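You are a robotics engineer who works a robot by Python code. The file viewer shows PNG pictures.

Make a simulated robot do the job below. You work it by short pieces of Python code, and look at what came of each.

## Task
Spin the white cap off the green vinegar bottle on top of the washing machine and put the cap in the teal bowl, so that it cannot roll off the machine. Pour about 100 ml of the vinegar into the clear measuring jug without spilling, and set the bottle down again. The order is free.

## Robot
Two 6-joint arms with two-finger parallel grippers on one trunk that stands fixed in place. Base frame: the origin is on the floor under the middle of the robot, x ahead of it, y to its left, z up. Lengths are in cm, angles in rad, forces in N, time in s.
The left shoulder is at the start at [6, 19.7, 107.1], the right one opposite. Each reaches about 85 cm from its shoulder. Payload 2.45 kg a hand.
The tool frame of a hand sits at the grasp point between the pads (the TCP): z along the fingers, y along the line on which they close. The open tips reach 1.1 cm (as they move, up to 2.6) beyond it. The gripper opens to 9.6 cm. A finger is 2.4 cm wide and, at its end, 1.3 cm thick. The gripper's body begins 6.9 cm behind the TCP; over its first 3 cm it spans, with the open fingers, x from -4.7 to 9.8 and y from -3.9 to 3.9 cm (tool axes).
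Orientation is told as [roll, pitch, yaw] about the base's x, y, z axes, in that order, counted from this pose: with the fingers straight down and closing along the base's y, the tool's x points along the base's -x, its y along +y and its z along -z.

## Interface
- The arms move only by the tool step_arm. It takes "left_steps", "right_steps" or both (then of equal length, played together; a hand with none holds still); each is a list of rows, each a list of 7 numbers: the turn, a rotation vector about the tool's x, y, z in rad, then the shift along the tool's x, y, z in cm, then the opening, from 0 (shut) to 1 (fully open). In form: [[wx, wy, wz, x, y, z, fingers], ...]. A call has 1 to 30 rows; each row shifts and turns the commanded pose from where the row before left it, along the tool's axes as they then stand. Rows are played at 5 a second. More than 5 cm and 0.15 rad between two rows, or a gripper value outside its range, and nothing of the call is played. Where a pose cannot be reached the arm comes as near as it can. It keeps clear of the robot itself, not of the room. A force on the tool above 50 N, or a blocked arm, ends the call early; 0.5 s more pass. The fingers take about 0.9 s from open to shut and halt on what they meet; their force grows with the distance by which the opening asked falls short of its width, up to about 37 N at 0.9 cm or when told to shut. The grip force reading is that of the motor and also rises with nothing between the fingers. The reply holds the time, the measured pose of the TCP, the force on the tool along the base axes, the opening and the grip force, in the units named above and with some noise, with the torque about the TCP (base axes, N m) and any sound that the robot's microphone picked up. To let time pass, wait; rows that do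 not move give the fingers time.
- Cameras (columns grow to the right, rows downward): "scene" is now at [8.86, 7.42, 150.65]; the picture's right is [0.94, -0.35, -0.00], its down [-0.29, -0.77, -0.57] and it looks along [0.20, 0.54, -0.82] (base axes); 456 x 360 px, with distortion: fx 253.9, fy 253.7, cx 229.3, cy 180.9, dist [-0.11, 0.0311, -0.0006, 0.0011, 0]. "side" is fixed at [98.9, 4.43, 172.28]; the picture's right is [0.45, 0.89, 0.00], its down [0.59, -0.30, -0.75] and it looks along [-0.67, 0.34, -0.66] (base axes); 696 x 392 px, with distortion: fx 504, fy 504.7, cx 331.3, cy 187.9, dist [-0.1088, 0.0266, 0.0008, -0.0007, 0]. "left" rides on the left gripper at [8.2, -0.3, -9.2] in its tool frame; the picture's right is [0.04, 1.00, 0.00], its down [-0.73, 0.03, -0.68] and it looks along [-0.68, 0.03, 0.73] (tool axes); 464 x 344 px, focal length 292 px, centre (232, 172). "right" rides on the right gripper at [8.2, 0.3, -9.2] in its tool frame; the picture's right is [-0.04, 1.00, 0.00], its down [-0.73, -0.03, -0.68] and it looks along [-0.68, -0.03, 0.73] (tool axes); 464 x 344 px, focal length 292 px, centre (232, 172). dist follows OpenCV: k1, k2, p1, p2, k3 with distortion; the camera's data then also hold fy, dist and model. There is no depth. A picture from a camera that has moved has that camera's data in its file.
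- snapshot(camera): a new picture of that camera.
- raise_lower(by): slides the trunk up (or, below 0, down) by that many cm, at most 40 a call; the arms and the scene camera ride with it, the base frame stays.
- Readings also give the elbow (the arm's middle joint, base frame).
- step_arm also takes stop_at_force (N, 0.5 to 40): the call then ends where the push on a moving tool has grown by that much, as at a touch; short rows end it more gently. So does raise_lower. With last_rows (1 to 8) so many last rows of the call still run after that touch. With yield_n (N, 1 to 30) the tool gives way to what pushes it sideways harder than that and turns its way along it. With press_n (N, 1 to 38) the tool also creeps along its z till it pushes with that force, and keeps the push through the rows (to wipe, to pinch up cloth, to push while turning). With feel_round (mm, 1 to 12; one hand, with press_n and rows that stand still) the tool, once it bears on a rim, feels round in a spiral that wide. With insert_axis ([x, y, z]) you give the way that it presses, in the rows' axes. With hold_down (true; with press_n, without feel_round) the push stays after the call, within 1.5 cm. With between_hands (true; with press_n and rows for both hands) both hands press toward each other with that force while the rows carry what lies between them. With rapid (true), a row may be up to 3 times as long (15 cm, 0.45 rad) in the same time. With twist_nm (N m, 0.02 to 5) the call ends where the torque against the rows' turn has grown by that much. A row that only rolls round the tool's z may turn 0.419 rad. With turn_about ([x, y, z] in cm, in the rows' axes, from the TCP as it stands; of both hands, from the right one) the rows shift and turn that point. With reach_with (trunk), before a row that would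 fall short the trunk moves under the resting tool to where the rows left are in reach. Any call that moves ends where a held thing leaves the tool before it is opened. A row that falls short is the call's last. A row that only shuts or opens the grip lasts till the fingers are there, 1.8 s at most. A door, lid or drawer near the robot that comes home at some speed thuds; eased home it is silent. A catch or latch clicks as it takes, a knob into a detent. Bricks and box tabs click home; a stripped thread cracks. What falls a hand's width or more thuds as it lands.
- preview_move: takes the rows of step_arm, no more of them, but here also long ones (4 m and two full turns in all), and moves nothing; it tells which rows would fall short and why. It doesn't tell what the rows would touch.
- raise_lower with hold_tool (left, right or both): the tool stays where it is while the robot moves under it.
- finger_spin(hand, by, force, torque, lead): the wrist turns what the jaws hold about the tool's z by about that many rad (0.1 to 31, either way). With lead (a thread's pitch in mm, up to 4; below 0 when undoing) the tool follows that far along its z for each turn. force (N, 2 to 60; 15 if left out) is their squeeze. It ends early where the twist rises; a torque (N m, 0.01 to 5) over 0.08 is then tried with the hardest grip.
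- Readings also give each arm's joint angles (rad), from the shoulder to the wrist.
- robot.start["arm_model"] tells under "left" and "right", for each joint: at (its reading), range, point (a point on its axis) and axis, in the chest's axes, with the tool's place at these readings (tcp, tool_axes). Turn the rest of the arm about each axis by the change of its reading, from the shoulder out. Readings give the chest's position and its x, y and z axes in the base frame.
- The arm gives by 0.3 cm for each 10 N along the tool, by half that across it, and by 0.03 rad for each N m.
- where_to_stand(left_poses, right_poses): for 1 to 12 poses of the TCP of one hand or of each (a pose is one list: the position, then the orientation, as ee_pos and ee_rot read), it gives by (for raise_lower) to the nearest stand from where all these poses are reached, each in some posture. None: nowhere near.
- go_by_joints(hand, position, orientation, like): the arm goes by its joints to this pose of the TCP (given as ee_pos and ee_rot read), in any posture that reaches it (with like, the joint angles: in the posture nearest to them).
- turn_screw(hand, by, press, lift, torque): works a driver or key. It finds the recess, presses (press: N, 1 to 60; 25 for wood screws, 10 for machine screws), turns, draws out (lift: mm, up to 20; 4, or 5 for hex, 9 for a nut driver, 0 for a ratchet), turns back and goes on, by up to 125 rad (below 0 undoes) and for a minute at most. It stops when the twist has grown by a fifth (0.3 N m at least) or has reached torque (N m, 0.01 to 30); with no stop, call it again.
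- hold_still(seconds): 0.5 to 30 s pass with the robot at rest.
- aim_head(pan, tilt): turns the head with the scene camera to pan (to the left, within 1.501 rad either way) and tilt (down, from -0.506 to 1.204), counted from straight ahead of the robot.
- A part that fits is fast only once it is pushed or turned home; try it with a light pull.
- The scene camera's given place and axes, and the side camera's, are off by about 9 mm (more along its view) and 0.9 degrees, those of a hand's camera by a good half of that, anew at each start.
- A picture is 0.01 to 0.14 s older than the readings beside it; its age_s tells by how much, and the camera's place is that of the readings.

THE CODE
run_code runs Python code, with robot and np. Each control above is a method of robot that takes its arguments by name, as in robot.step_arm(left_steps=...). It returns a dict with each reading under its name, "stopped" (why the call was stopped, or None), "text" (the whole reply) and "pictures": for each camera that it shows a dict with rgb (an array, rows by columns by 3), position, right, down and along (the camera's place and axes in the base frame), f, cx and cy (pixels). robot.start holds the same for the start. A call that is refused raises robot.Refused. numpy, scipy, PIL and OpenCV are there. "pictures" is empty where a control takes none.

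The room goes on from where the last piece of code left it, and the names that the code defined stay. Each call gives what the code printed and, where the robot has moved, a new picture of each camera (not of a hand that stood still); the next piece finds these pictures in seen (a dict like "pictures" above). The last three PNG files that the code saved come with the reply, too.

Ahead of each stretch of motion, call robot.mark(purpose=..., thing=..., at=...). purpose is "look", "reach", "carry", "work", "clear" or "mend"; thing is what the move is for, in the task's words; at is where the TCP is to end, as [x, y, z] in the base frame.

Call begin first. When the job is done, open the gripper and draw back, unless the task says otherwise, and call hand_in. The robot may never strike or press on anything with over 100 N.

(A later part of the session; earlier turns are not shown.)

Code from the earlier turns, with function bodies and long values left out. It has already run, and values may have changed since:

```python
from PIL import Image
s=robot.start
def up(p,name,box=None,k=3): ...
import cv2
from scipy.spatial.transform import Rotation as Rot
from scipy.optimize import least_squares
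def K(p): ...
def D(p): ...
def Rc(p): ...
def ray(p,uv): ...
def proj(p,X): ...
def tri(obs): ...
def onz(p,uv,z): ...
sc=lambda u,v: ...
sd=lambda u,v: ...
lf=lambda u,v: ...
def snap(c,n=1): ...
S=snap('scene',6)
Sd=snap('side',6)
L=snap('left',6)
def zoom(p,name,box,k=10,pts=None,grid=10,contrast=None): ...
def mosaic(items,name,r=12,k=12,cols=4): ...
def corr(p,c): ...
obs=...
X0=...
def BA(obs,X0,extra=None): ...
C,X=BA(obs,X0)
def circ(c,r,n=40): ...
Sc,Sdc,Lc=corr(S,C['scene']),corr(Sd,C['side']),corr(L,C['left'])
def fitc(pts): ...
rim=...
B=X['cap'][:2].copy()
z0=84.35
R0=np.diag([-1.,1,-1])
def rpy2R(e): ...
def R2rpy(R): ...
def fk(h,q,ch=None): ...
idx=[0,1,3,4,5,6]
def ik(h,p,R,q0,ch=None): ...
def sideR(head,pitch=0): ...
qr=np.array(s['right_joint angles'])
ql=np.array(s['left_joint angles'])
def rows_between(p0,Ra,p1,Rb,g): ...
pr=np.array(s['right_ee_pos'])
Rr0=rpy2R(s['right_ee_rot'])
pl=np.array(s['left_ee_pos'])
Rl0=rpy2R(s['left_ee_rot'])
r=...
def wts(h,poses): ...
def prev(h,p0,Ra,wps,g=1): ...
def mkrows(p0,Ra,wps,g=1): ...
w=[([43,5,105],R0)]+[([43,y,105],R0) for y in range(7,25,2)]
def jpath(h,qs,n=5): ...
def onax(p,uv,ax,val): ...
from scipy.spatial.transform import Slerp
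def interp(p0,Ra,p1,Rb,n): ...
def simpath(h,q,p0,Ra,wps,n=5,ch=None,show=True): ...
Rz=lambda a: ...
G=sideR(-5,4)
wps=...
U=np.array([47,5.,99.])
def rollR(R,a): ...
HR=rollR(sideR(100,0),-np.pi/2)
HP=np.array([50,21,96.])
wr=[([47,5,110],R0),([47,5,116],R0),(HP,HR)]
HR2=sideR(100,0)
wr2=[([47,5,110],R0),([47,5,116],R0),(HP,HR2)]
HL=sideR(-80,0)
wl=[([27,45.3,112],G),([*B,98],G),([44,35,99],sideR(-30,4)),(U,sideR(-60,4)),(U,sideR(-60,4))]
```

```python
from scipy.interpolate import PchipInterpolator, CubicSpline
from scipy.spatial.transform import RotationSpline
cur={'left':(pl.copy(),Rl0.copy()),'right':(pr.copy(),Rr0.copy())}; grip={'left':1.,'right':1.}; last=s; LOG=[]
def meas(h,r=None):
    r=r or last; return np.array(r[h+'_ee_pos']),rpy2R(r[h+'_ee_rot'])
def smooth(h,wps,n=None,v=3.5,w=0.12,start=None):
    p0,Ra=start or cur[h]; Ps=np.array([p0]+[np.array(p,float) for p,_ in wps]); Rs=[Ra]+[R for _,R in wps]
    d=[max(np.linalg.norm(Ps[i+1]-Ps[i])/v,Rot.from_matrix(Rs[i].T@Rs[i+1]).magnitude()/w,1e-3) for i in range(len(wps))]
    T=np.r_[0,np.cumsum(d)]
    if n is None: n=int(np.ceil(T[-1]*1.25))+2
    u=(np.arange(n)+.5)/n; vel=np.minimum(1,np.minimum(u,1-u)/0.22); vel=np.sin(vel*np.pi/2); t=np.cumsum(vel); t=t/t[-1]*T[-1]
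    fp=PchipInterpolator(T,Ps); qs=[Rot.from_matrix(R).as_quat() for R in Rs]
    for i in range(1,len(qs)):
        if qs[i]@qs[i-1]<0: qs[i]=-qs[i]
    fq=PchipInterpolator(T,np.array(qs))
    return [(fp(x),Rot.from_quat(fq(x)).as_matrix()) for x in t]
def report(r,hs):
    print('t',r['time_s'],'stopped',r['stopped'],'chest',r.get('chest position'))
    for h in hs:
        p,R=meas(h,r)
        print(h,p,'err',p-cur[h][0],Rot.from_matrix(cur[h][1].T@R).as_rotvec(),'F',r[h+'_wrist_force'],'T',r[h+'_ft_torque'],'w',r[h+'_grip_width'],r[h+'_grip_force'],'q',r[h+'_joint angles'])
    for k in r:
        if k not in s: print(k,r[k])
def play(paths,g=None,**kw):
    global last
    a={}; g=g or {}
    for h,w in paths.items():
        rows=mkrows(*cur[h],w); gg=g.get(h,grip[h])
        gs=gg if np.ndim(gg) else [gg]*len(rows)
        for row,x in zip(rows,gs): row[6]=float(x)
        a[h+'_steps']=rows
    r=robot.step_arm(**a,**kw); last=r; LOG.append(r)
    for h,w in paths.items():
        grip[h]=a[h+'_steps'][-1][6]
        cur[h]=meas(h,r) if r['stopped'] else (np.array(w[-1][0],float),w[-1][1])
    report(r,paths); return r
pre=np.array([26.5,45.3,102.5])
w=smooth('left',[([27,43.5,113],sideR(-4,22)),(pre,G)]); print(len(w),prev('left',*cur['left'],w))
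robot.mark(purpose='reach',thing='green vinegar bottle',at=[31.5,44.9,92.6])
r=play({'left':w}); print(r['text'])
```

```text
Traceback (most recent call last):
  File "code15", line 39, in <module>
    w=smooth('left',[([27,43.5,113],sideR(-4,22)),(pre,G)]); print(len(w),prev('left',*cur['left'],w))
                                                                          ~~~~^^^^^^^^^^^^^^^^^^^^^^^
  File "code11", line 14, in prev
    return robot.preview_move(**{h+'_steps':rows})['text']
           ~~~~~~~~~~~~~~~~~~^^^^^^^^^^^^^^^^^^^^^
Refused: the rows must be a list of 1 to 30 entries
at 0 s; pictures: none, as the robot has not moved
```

```python
mid=interp(pl,Rl0,pre,G,4)
wp=[([28.6,37.5,123.5],mid[0][1]),([27.9,41.5,117.5],mid[1][1]),([27.1,44.3,110.5],mid[2][1]),(pre,G)]
w=smooth('left',wp,n=30)
def check(h,w,every=3):
    q=np.array(last[h+'_joint angles']); ch=np.array(last['chest position'])
    for i,(p,R) in enumerate(w):
        q,e=ik(h,p,R,q,ch); pts=fk(h,q,ch)[2]
        if i%every==0 or i==len(w)-1: print(np.round(p,1),np.round(q[idx],2),round(e,2),np.round(pts[3]),np.round(pts[5]))
    rows=np.array(mkrows(*cur[h],w)); print(len(w),np.linalg.norm(rows[:,:3],axis=1).max(),np.linalg.norm(rows[:,3:6],axis=1).max())
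    t=prev(h,*cur[h],w,g=grip[h]); print(t); return t.startswith('every')
if check('left',w):
    robot.mark(purpose='reach',thing='green vinegar bottle',at=[31.5,44.9,92.6])
    r=play({'left':w}); print(r['text'])
```

```text
[ 29.3  32.7 128.7] [-0.11 -0.19  1.45 -0.35  1.9   0.01] 0.0 [  3.  32. 139.] [ 29.  33. 151.]
[ 29.1  34.1 127.4] [ 0.09 -0.2   1.46 -0.2   1.85  0.01] 0.0 [  3.  31. 139.] [ 29.  38. 149.]
[ 28.8  36.3 125. ] [ 0.44 -0.19  1.5   0.06  1.8  -0.02] 0.0 [  3.  30. 139.] [ 27.  45. 145.]
[ 28.5  38.4 122.3] [ 0.76 -0.17  1.57  0.31  1.77 -0.04] 0.0 [  5.  30. 139.] [ 25.  51. 140.]
[ 28.1  40.4 119.5] [ 1.02 -0.12  1.68  0.53  1.75 -0.03] 0.0 [  6.  31. 139.] [ 21.  55. 134.]
[ 27.8  42.  116.5] [ 1.22 -0.06  1.81  0.72  1.73  0.  ] 0.0 [  7.  33. 138.] [ 16.  58. 127.]
[ 27.4  43.5 113.2] [1.38 0.01 1.96 0.89 1.69 0.04] 0.0 [  7.  35. 137.] [ 12.  58. 120.]
[ 27.   44.5 109.7] [1.5  0.09 2.13 1.06 1.63 0.07] 0.0 [  7.  37. 136.] [  8.  56. 114.]
[ 26.7  45.1 106. ] [1.58 0.17 2.31 1.23 1.57 0.07] 0.0 [  6.  40. 134.] [  6.  52. 108.]
[ 26.5  45.3 103.1] [1.62 0.25 2.44 1.39 1.53 0.06] 0.0 [  5.  42. 133.] [  5.  48. 105.]
[ 26.5  45.3 102.5] [1.63 0.27 2.47 1.43 1.53 0.05] 0.0 [  5.  42. 132.] [  4.  47. 104.]
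30 0.12544879860213967 1.2647627043851455
every row is in reach
t 7.1 stopped None chest [0.12, 0.15, 106.98]
left [ 26.46  45.45 102.49] err [-0.04  0.15 -0.01] [-0.005  0.003  0.007] F [0.0, 0.1, -0.4] T [-0.01, 0.0, 0.0] w 9.6 0.0 q [1.63, 0.271, 0.0, 2.456, 1.422, 1.534, 0.056]
left joints allow a turn about the tool's z of [2.967, -2.793]
time_s: 7.1
left_ee_pos: [26.46, 45.45, 102.49]
left_ee_rot: [-0.098, 1.504, 2.951]
left_wrist_force: [0.0, 0.1, -0.4]
left_ft_torque: [-0.01, 0.0, 0.0]
left_grip_width: 9.6
left_grip_force: 0.0
left_joint angles: [1.63, 0.271, 0.0, 2.456, 1.422, 1.534, 0.056]
left_elbow: [5.05, 42.18, 132.2]
right_ee_pos: [43.65, 5.12, 124.16]
right_ee_rot: [0.0, 0.001, 0.0]
right_wrist_force: [-0.9, 0.3, 0.2]
right_ft_torque: [-0.03, -0.02, -0.01]
right_grip_width: 9.6
right_grip_force: 0.1
right_joint angles: [-0.775, 0.698, 0.0, 0.817, -0.258, 1.868, 0.73]
right_elbow: [23.32, -11.77, 134.96]
left joints allow a turn about the tool's z of: [2.967, -2.793]
trunk travel left (down, up): [-54.6, 4.4]
chest position: [0.12, 0.15, 106.98]
chest axes: [[1.0, -0.0001, -0.0003], [0.0001, 1.0, -0.0001], [0.0003, 0.0001, 1.0]]
head pan, tilt: [1.21, 0.962]
at 7 s; pictures: scene, left, side
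```

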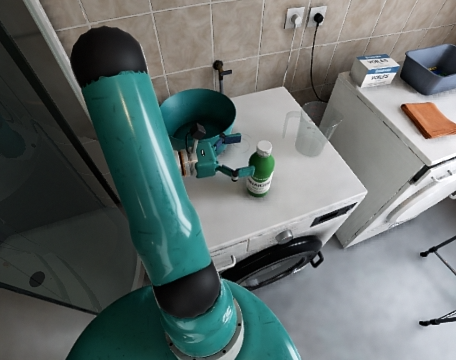

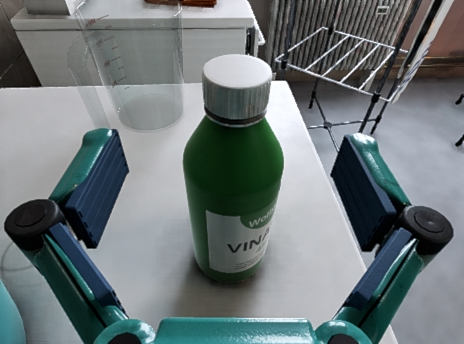

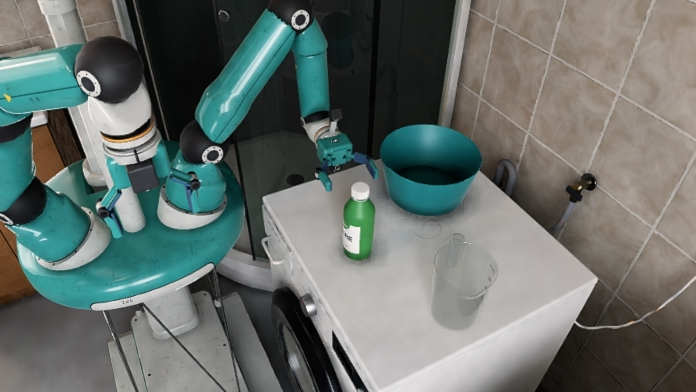

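```python
L2=snap('left',6); S2=snap('scene',6); Sd2=snap('side',6)
print(robot.snapshot(camera='left')['text'])
print(L2['position'],L2['along'])
L2c=corr(L2,C['left'])
prof=[(0,2.9),(0.5,3.4),(13.0,3.4),(16.8,1.7),(17.6,1.83),(19.55,1.83)]
pts=np.vstack([circ([*B,z0+h],r) for h,r in prof])
zoom(L2,'a.png',(170,45,300,295),6,pts=proj(L2c,pts))
zoom(L2,'b.png',(55,0,200,140),9,contrast=(40,240))
zoom(S2,'c.png',(270,85,355,165),12)
```

```text
taken
[ 18.03  46.52 111.23] [ 0.682 -0.085 -0.726]
at 7 s; pictures: a.png, b.png, c.png
```

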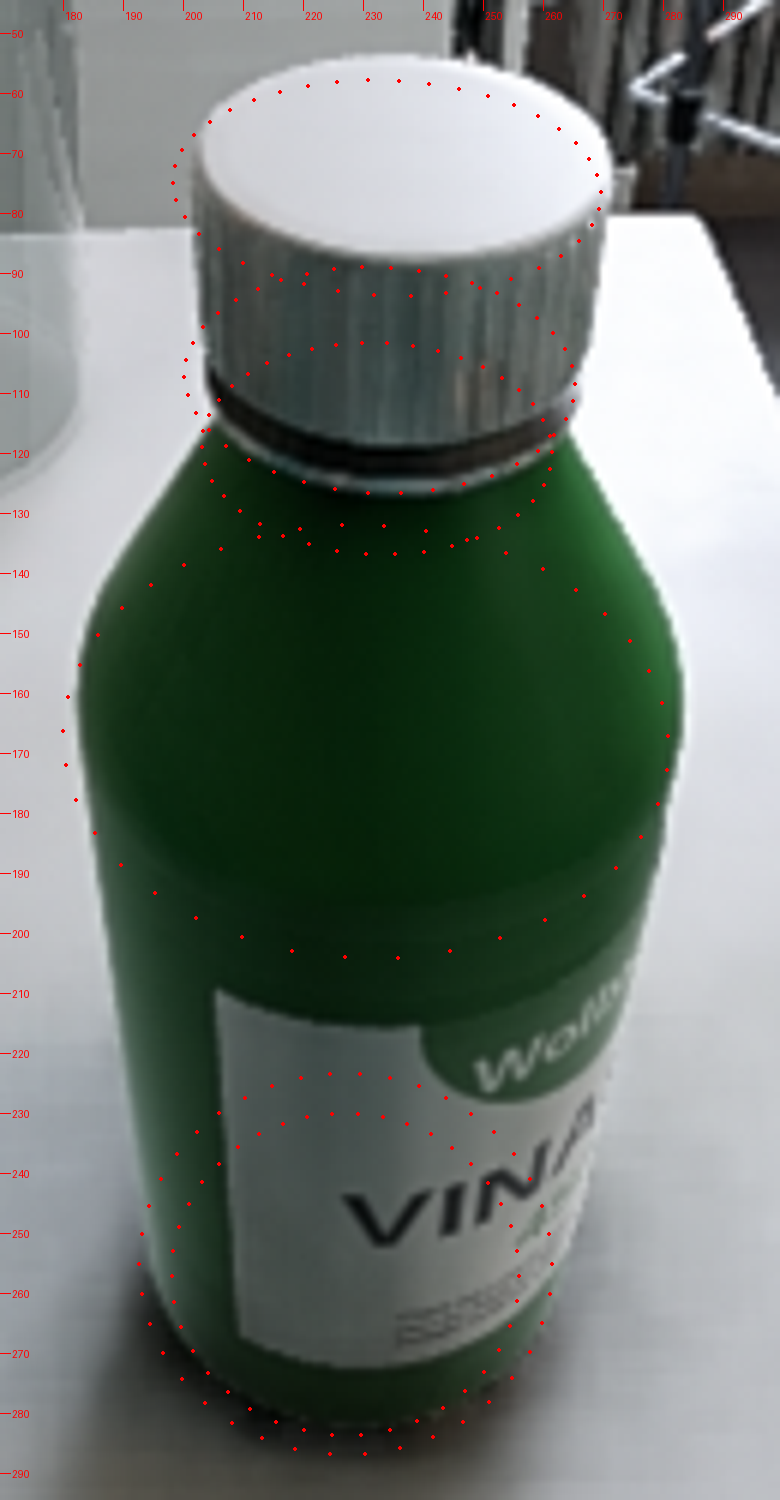

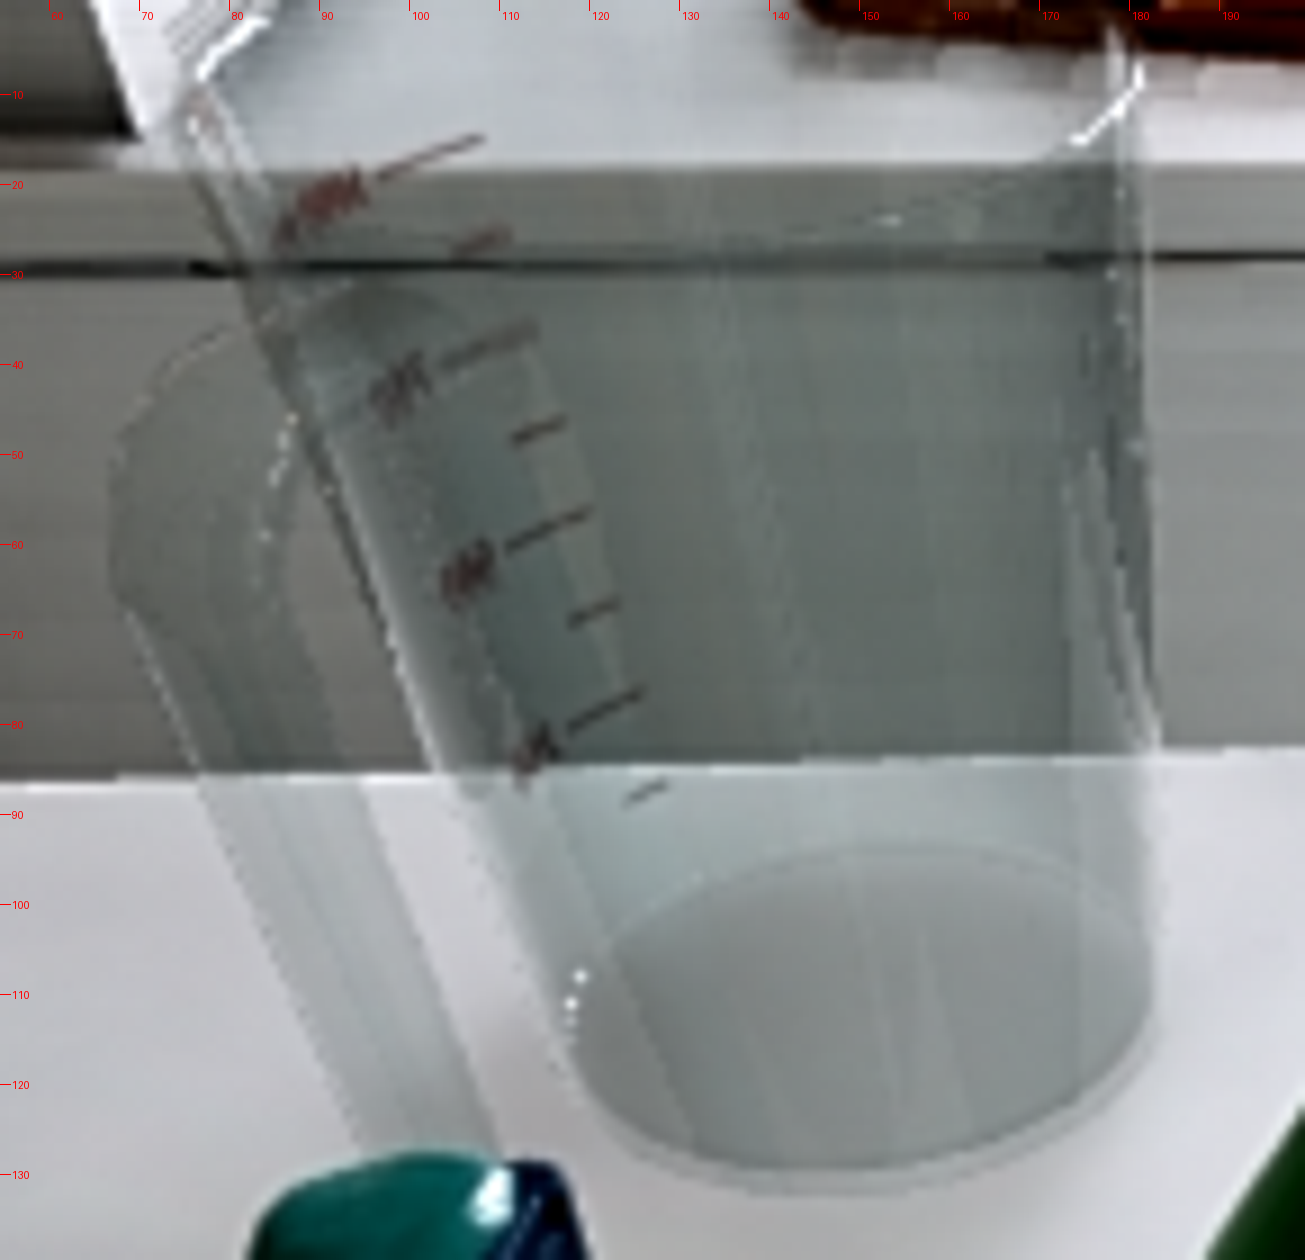

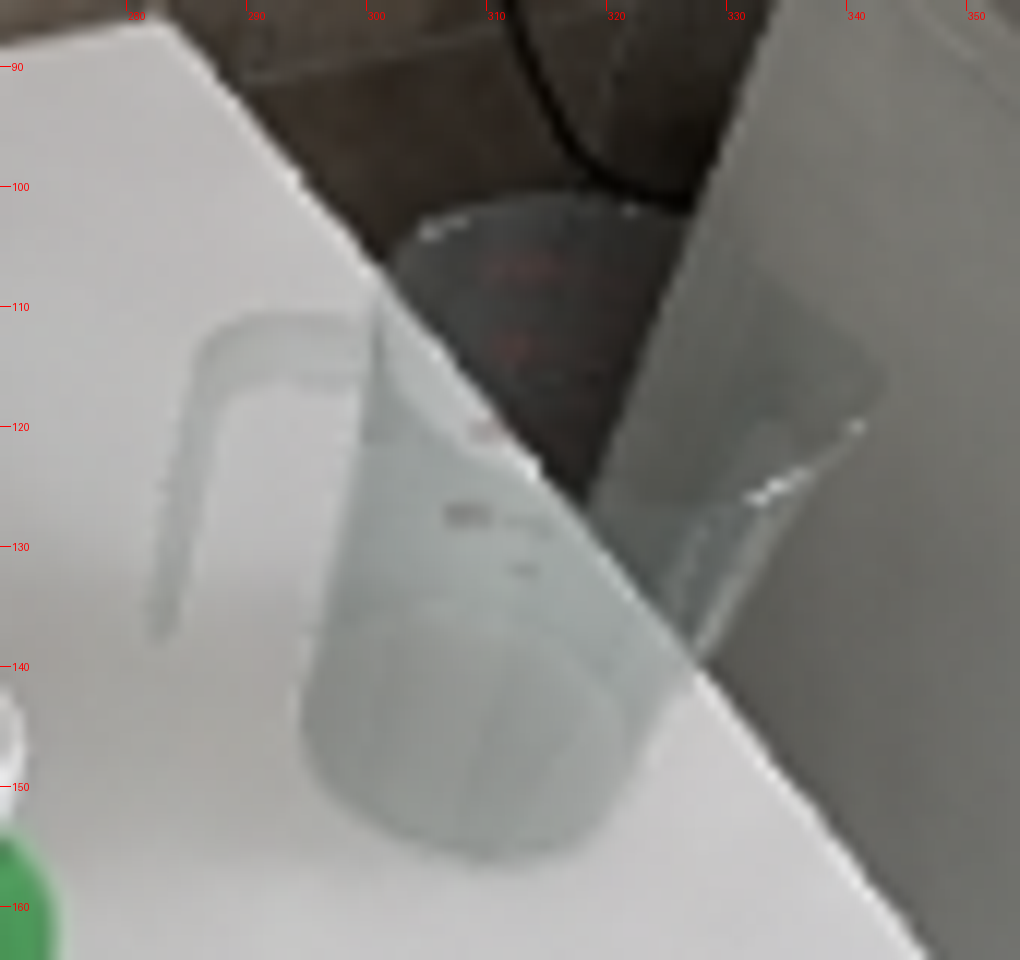

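```python
obs2=obs+[('cap','left',L2,(235.9,69.2)),('fr','left',L2,(286.3,80.6)),('jb','left',L2,(150.3,110.2))]
T2=meas('left')
def ex(C,X):
    c=corr(L2,C['left']); r=[]
    o,d1=ray(c,(129,171.5)); _,d2=ray(c,(330.5,174.5)); p,R=T2
    o=R.T@(o-p); d1=R.T@d1; d2=R.T@d2
    a=o+d1*(-4.8-o[1])/d1[1]; b=o+d2*(4.8-o[1])/d2[1]
    ex.ab=(a,b)
    return [(a[0]-b[0])/.15,(a[2]-b[2])/.15]
C,X=BA(obs2,X0,ex); print(ex.ab)
Sc,Sdc,Lc,L2c=corr(S,C['scene']),corr(Sd,C['side']),corr(L,C['left']),corr(L2,C['left'])
B=X['cap'][:2].copy(); z0=X['fr'][2]; H=X['cap'][2]-z0; print(H)
prof=[(0,2.9),(0.5,3.42),(13.0,3.42),(16.9,1.75),(H-1.95,1.85),(H,1.8)]
pts=np.vstack([circ([*B,z0+h],r) for h,r in prof])
zoom(L2,'a.png',(170,45,300,295),6,pts=proj(L2c,pts))
rimS=[(301,111),(305.5,103.7),(308,102.7),(315,100.7),(303,117),(310,122.5),(320,126.3),(302,106.5),(327,102.8)]
rimL=[(76,13),(77,7),(82,2),(181,8),(178,13),(174.5,15),(153.5,24),(110,26.5)]
for z in (98.5,99,99.5,100,100.5):
    print(z,fitc([onz(Sdc,u,z) for u in rim])[0],fitc([onz(Sc,u,z) for u in rimS])[0],fitc([onz(L2c,u,z) for u in rimL])[0])
print(fitc([onz(L2c,u,z0+.3) for u in [(118,115),(122,104.5),(135,97),(155,93.3),(175,98),(182.3,109),(175,121),(160,127.7),(145,129.5),(128,126)]]))
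print('125 mark',tri([(L2c,(126.3,87.7)),(Sc,(313,132))]),'250',tri([(L2c,(121.7,78.5)),(Sc,(313,128.2))]))
print('num250',tri([(L2c,(114,83.5)),(Sc,(308.2,127.3)),(Sdc,(481.3,297))]),'num750',tri([(L2c,(99,43)),(Sc,(312.2,113.7)),(Sdc,(489,278.7))]))
```

```text
cost 9.908054311721688
cap [ 31.664  44.79  104.019] [0.231 0.042 0.256]
fr [63.561 31.722 84.821] [0.329 0.098 0.314]
br [63.371 88.995 84.795] [0.372 0.316 0.33 ]
jb [55.381 54.612 85.1  ] [0.313 0.125 0.329]
ht [47.199 58.721 88.1  ] [0.292 0.175 0.365]
fl [ 5.02  31.573 84.824] [0.545 0.246 0.331]
bowl [20.857 70.954 96.284] [0.623 0.779 0.838]
scene [-0.036  0.021  0.518 -0.002 -0.006 -0.001]
side [ 0.247  0.084  0.671 -0.002 -0.004 -0.006]
left [ 0.028  0.157 -0.413 -0.009  0.001  0.007]
right [-0.11   0.059  0.18  -0.001 -0.003  0.   ]
(array([-1.262, -4.8  ,  0.577]), array([-1.209,  4.8  ,  0.642]))
19.19804134917284
98.5 [54.822 55.023  5.994] [56.793 55.471  6.115] [58.214 55.042  6.315]
99 [55.121 54.681  5.953] [56.33  55.009  6.055] [56.644 54.713  6.071]
99.5 [55.419 54.339  5.912] [55.868 54.547  5.996] [55.074 54.384  5.827]
100 [55.718 53.996  5.871] [55.405 54.085  5.937] [53.504 54.054  5.582]
100.5 [56.017 53.654  5.83 ] [54.942 53.623  5.878] [51.934 53.725  5.338]
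(array([55.441, 54.557,  4.689]), np.float64(0.10735870472136355))
125 mark (array([59.274, 58.387, 86.78 ]), [0.07, 0.07]) 250 (array([58.863, 58.587, 88.575]), [0.07, 0.07])
num250 (array([57.32 , 59.425, 88.721]), [0.12, 0.1, 0.04]) num750 (array([57.435, 59.786, 94.538]), [0.1, 0.11, 0.04])
at 7 s; pictures: a.png
```

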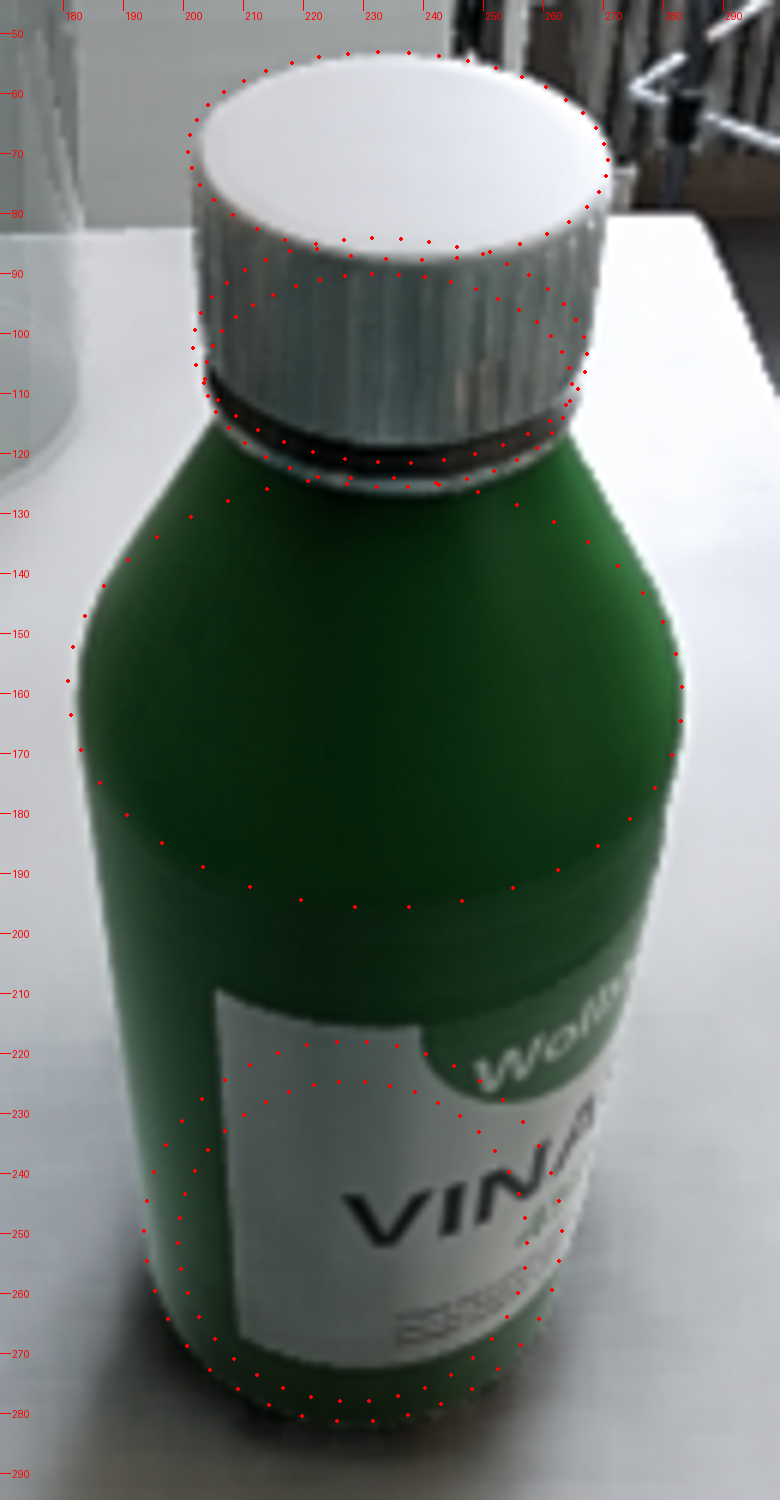

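```python
def hold(t,h='left'):
    global last
    r=robot.hold_still(seconds=t); last=r; LOG.append(r)
    print('t',r['time_s'],{k:v for k,v in r.items() if ('force' in k or 'torque' in k or k not in s)}); return r
tare=hold(2)
GP=np.array([*B,92.8])+0.15*G[:,2]
w=smooth('left',[([28.8,45.05,95.5],G),(GP,G)],n=9)
r=play({'left':w})
if not r['stopped']:
    r=play({'left':[(GP,G)]*3},g={'left':[0.85,0.72,0.0]})
```

```text
t 9.1 {'left_wrist_force': [0.4, 0.1, -0.4], 'left_mean force': [-0.19, -0.02, 0.11], 'left_ft_torque': [0.01, -0.04, -0.01], 'left_grip_force': 0.1, 'right_wrist_force': [-0.5, -0.2, -0.4], 'right_mean force': [0.03, -0.07, -0.29], 'right_ft_torque': [0.03, 0.0, 0.01], 'right_grip_force': 0.1}
t 11.3 stopped None chest [0.11, 0.15, 106.98]
left [31.8  45.19 92.79] err [-0.013  0.413  0.   ] [-0.004  0.003  0.007] F [0.3, -0.4, -0.1] T [0.0, -0.01, 0.0] w 9.6 0.0 q [1.445, 0.621, 0.0, 2.365, 1.618, 1.47, -0.199]
left joints allow a turn about the tool's z of [2.793, -3.142]
t 13.3 stopped None chest [0.11, 0.14, 106.98]
left [31.87 45.24 92.87] err [0.057 0.463 0.08 ] [-0.001  0.002  0.006] F [-0.2, -0.7, 0.5] T [0.02, -0.01, -0.01] w 6.6 36.4 q [1.447, 0.62, 0.0, 2.365, 1.62, 1.468, -0.199]
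left_mean force [-0.01, -0.02, 0.08]
right_mean force [-0.11, -0.13, 0.03]
left joints allow a turn about the tool's z of [2.793, -3.142]
at 13 s; pictures: scene, left, side
```

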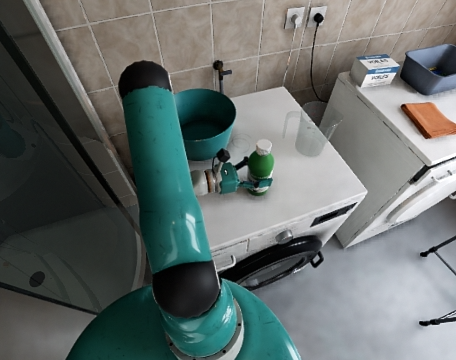

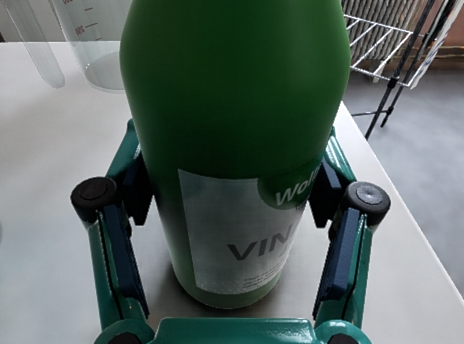

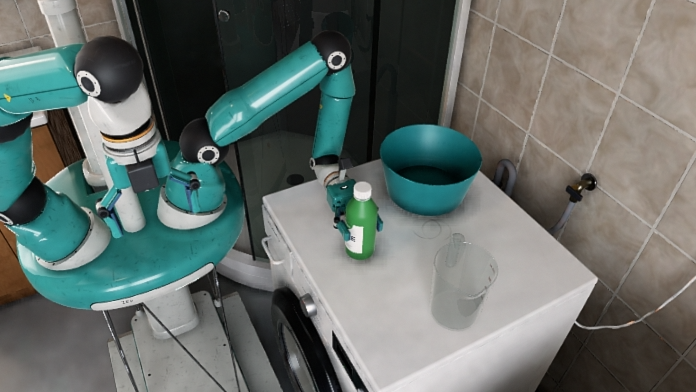

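```python
def sync(h,n=1):
    ms=[meas(h,r) for r in LOG[-n:]]
    cur[h]=(np.mean([m[0] for m in ms],0),Rot.from_matrix([m[1] for m in ms]).mean().as_matrix())
sync('left',2); TG=cur['left']; TG=(TG[0].copy(),TG[1].copy())
ax_t=TG[1].T@np.array([0,0,1.]); base_t=TG[1].T@(np.array([*B,z0])-TG[0]); 
hg=TG[0][2]-z0
base_t[1]-= (base_t+hg*ax_t)[1]
print(ax_t,base_t,hg)
def upR(head): return Rz(np.radians(head+5))@TG[1]
w=smooth('left',[(TG[0]+[0.3,0,3.5],TG[1]),([36,41,98.5],upR(-14)),([44,27,99],upR(-36)),(U,upR(-60))],v=3)
if check('left',w):
    robot.mark(purpose='carry',thing='green vinegar bottle',at=[float(v) for v in U])
    r=play({'left':w})
    w0=hold(3)
```

```text
[ 0.998 -0.006 -0.067] [-7.997  0.051  0.405] 8.00922145812062
[31.8 45.2 93.3] [ 1.45  0.61  2.37  1.62  1.47 -0.2 ] 0.0 [  9.  49. 123.] [10. 47. 95.]
[33.2 44.2 97.5] [ 1.39  0.46  2.42  1.63  1.45 -0.1 ] 0.0 [  9.  46. 128.] [11. 47. 99.]
[38.3 37.8 98.7] [ 1.16  0.44  2.42  1.62  1.37 -0.06] 0.0 [ 13.  45. 129.] [ 18.  45. 100.]
[42.5 31.  99. ] [ 0.93  0.48  2.41  1.66  1.3  -0.05] 0.0 [ 17.  43. 128.] [ 24.  42. 100.]
[44.7 23.8 99. ] [ 0.73  0.53  2.41  1.7   1.25 -0.07] 0.0 [ 21.  42. 128.] [ 28.  38. 100.]
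[46.1 16.3 99. ] [ 0.52  0.59  2.4   1.76  1.21 -0.09] 0.0 [ 25.  39. 128.] [ 32.  33. 100.]
[46.9  8.7 99. ] [ 0.31  0.66  2.37  1.84  1.18 -0.09] 0.0 [ 28.  35. 127.] [ 35.  27. 100.]
[47.  5. 99.] [ 0.21  0.7   2.34  1.89  1.17 -0.09] 0.0 [ 30.  33. 127.] [ 36.  24. 100.]
22 0.08444253262416815 3.1144875135430765
every row is in reach
t 18.1 stopped None chest [0.15, 0.15, 106.98]
left [47.24  4.91 99.  ] err [ 0.24 -0.09  0.  ] [ 0.007  0.003 -0.005] F [0.4, 0.6, -1.8] T [-0.11, 0.02, -0.02] w 6.38 36.3 q [0.206, 0.696, 0.0, 2.34, 1.894, 1.171, -0.082]
left joints allow a turn about the tool's z of [2.793, -2.967]
t 21.1 {'left_wrist_force': [-0.1, 0.2, -2.5], 'left_mean force': [-0.04, 0.15, -3.04], 'left_ft_torque': [-0.11, -0.01, 0.01], 'left_grip_force': 36.2, 'right_wrist_force': [0.3, -0.4, 0.4], 'right_mean force': [0.07, -0.07, -0.06], 'right_ft_torque': [-0.02, 0.01, 0.0], 'right_grip_force': 0.1}
at 21 s; pictures: scene, left, side
```

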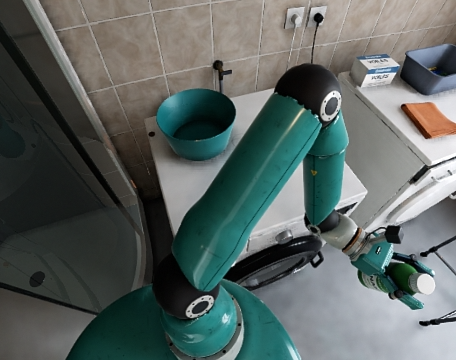

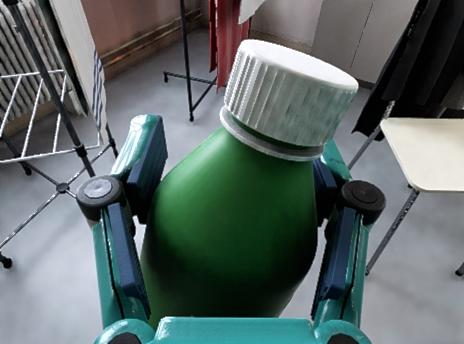

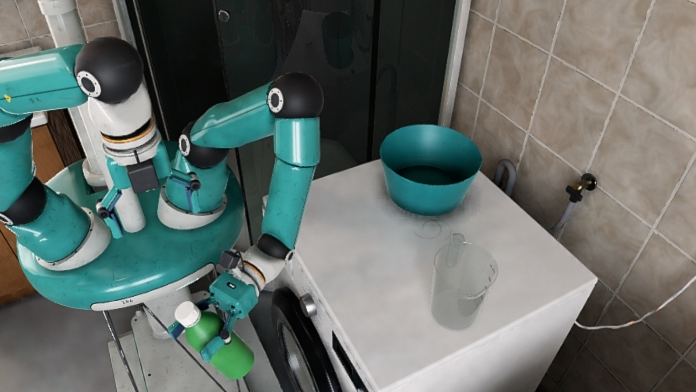

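```python
La=seen['left']; L3=snap('left',2); R3=snap('right',2); S3=snap('scene',2); Sd3=snap('side',2)
print(LOG[-2]['text']); print(LOG[-2]['pictures'].keys(), LOG[-3]['pictures'].keys())
ims=[np.asarray(x['rgb']).astype('uint8') for x in ([LOG[-2]['pictures']['left']] if 'left' in LOG[-2]['pictures'] else [])+[La,L3]]
Image.fromarray(np.hstack(ims)).save('a.png')
zoom(R3,'b.png',(0,0,464,344),3,grid=20)
zoom(Sd3,'/tmp/1.bmp',(160,255,280,392),6); zoom(S3,'/tmp/2.bmp',(336,200,456,337),6)
Image.fromarray(np.hstack([np.array(Image.open('/tmp/1.bmp')),np.array(Image.open('/tmp/2.bmp'))])).save('c.png')
```

```text
time_s: 18.1
left_ee_pos: [47.24, 4.91, 99.0]
left_ee_rot: [-0.026, 1.507, 2.073]
left_wrist_force: [0.4, 0.6, -1.8]
left_ft_torque: [-0.11, 0.02, -0.02]
left_grip_width: 6.38
left_grip_force: 36.3
left_joint angles: [0.206, 0.696, 0.0, 2.34, 1.894, 1.171, -0.082]
left_elbow: [29.6, 32.34, 127.18]
right_ee_pos: [43.62, 4.98, 124.07]
right_ee_rot: [0.0, 0.001, 0.0]
right_wrist_force: [-0.3, 0.3, -0.1]
right_ft_torque: [0.03, 0.03, -0.03]
right_grip_width: 9.6
right_grip_force: 0.0
right_joint angles: [-0.775, 0.698, 0.0, 0.817, -0.258, 1.868, 0.73]
right_elbow: [23.32, -11.77, 134.96]
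left joints allow a turn about the tool's z of: [2.793, -2.967]
trunk travel left (down, up): [-54.6, 4.4]
chest position: [0.15, 0.15, 106.98]
chest axes: [[1.0, 0.0, -0.0007], [0.0, 1.0, -0.0001], [0.0007, 0.0001, 1.0]]
head pan, tilt: [1.21, 0.962]
dict_keys([]) dict_keys([])
at 21 s; pictures: a.png, b.png, c.png
```

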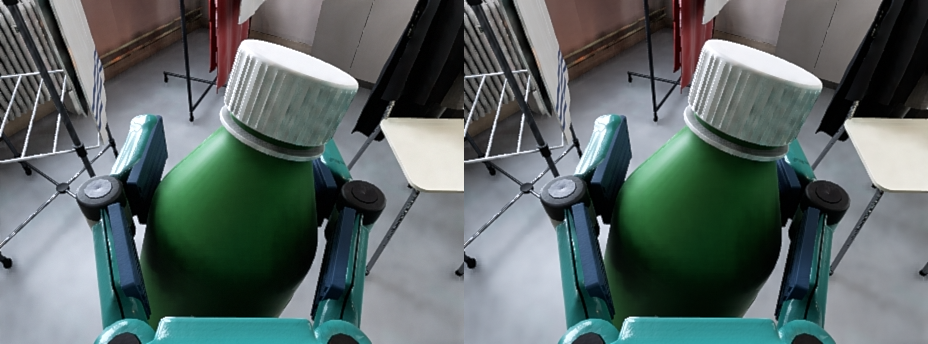

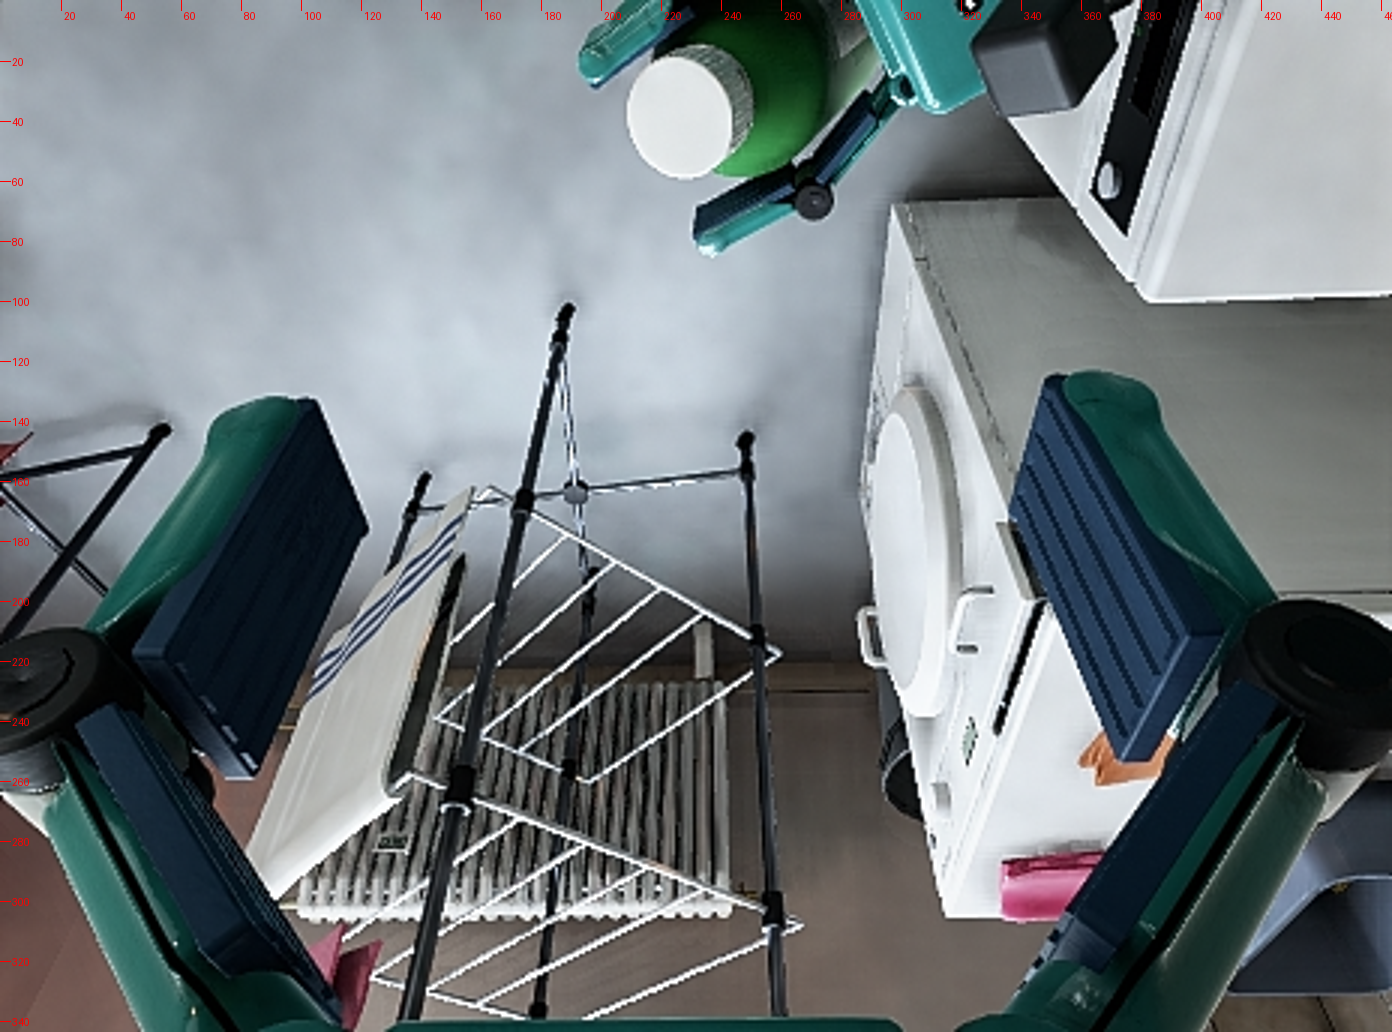

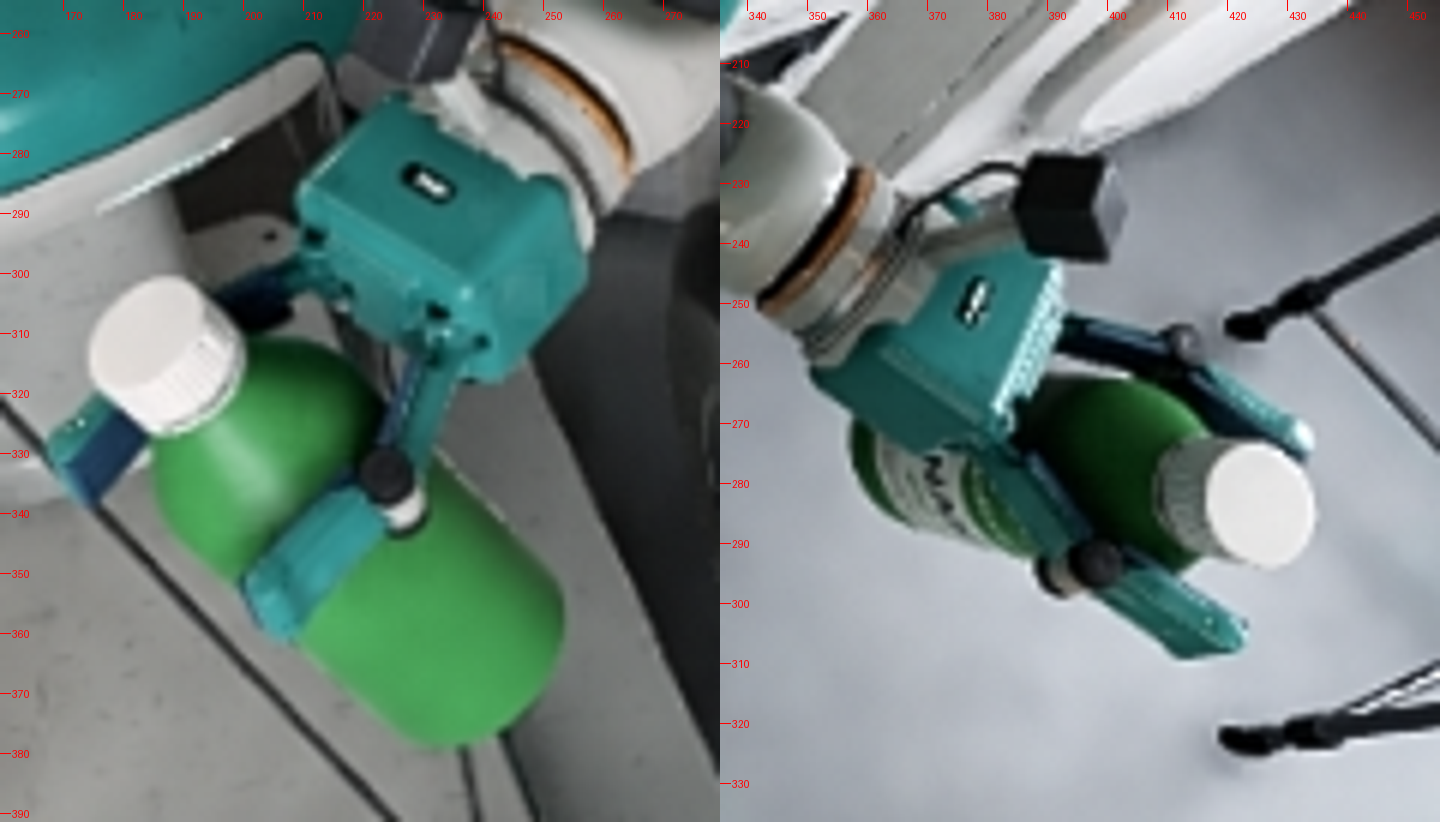

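```python
print(w0['left_grip_width'],w0['left_ee_pos'])
def cc(p,n): return corr(p,C[n])
capo=[(cc(L3,'left'),(298,64)),(cc(R3,'right'),(226.3,38.3)),(cc(S3,'scene'),(425.5,283.5)),(cc(Sd3,'side'),(183.8,310))]
print(tri(capo))
def frame(a):
    a=a/np.linalg.norm(a); u=np.cross(a,[1,0,0.]); u/=np.linalg.norm(u); return u,np.cross(a,u),a
def ring(top,a,d,r,n=60):
    u,v,a=frame(a); t=np.linspace(0,2*np.pi,n,endpoint=False)
    return top-a*d+r*(np.outer(np.cos(t),u)+np.outer(np.sin(t),v))
body=[(H,2.95),(H-.5,3.4),(H-12.6,3.4),(H-13.3,3.3),(H-16.9,1.72)]; capp=[(0,1.72),(0.12,1.8),(1.8,1.8)]
def hull(p,top,a,prof):
    uv=proj(p,np.vstack([ring(top,a,d,r) for d,r in prof])); return uv[cv2.convexHull(uv.astype('float32'),returnPoints=False)[:,0]]
def sdist(hl,pts):
    e=np.roll(hl,-1,0)-hl; n=np.c_[e[:,1],-e[:,0]]; n/=np.linalg.norm(n,axis=1)[:,None]
    if ((hl.mean(0)-hl)*n).sum(1).mean()>0: n=-n
    return np.array([((np.array(q)-hl)*n).sum(1).max() for q in pts])
f6=lambda u,v:(160+u/6-.5,255+v/6-.5); g6=lambda u,v:(336+(u-720)/6-.5,200+v/6-.5)
sil=[(cc(Sd3,'side'),body,[f6(*x) for x in [(152,470),(170,520),(230,582),(330,682),(400,738),(445,749),(520,720),(565,630),(545,565),(480,500),(370,395),(300,338)]]),
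(cc(S3,'scene'),body,[g6(*x) for x in [(851,440),(865,490),(905,522),(1010,556),(1110,377),(1170,395)]]),
(cc(L3,'left'),body,[(165,177),(195,150),(141,262),(322,240),(305,285)]),
(cc(R3,'right'),body,[lf(745,176),lf(840,152)])]
def f(x):
    top=x[:3];a=np.r_[x[3:5],1]; r=[]
    for p,uv in capo: r+=list((proj(p,top)[0]-uv)*np.linalg.norm(top-p['position'])/p['f']*(3 if p['f']==L3['f'] else 1))
    for p,pf,pts in sil: r+=list(sdist(hull(p,top,a,pf),pts)*np.linalg.norm(top-p['position'])/p['f'])
    return np.array(r)
o=least_squares(f,[47,2,104,0,-.45]); top=o.x[:3]; a=frame(np.r_[o.x[3:5],1])[2]; print(top,a,np.degrees(np.arccos(a[2])),o.fun)
sync('left',2); pL,RL=cur['left']; print('in tool',RL.T@(top-pL),RL.T@a)
def ov(p,n,top,a): return np.vstack([hull(cc(p,n),top,a,body),hull(cc(p,n),top,a,capp),proj(cc(p,n),ring(top,a,0,1.72))])
zoom(L3,'a.png',(70,20,400,344),3,pts=ov(L3,'left',top,a),grid=20)
zoom(R3,'b.png',(180,0,320,100),7,pts=ov(R3,'right',top,a))
zoom(Sd3,'/tmp/1.bmp',(160,255,280,392),6,pts=ov(Sd3,'side',top,a)); zoom(S3,'/tmp/2.bmp',(336,200,456,337),6,pts=ov(S3,'scene',top,a))
Image.fromarray(np.hstack([np.array(Image.open('/tmp/1.bmp')),np.array(Image.open('/tmp/2.bmp'))])).save('c.png')
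```

```text
6.38 [47.24, 4.92, 99.0]
(array([ 45.422,   4.266, 103.784]), [0.1, 0.09, 0.43, 0.34])
[ 45.351   4.318 103.767] [-0.116 -0.335  0.935] 20.769221008385045 [-0.071 -0.068 -0.054 -0.048 -0.659 -0.428 -0.327  0.006 -0.303 -0.323 -0.226  0.065  0.012  0.105  0.299  0.164  0.009 -0.016 -0.139  0.037 -0.2    0.097
  0.303  0.45  -0.328  0.017 -0.033 -0.162 -0.042  0.306  0.4    0.072  1.04 ]
in tool [ 4.732  1.923 -0.744] [0.949 0.267 0.17 ]
at 21 s; pictures: a.png, b.png, c.png
```

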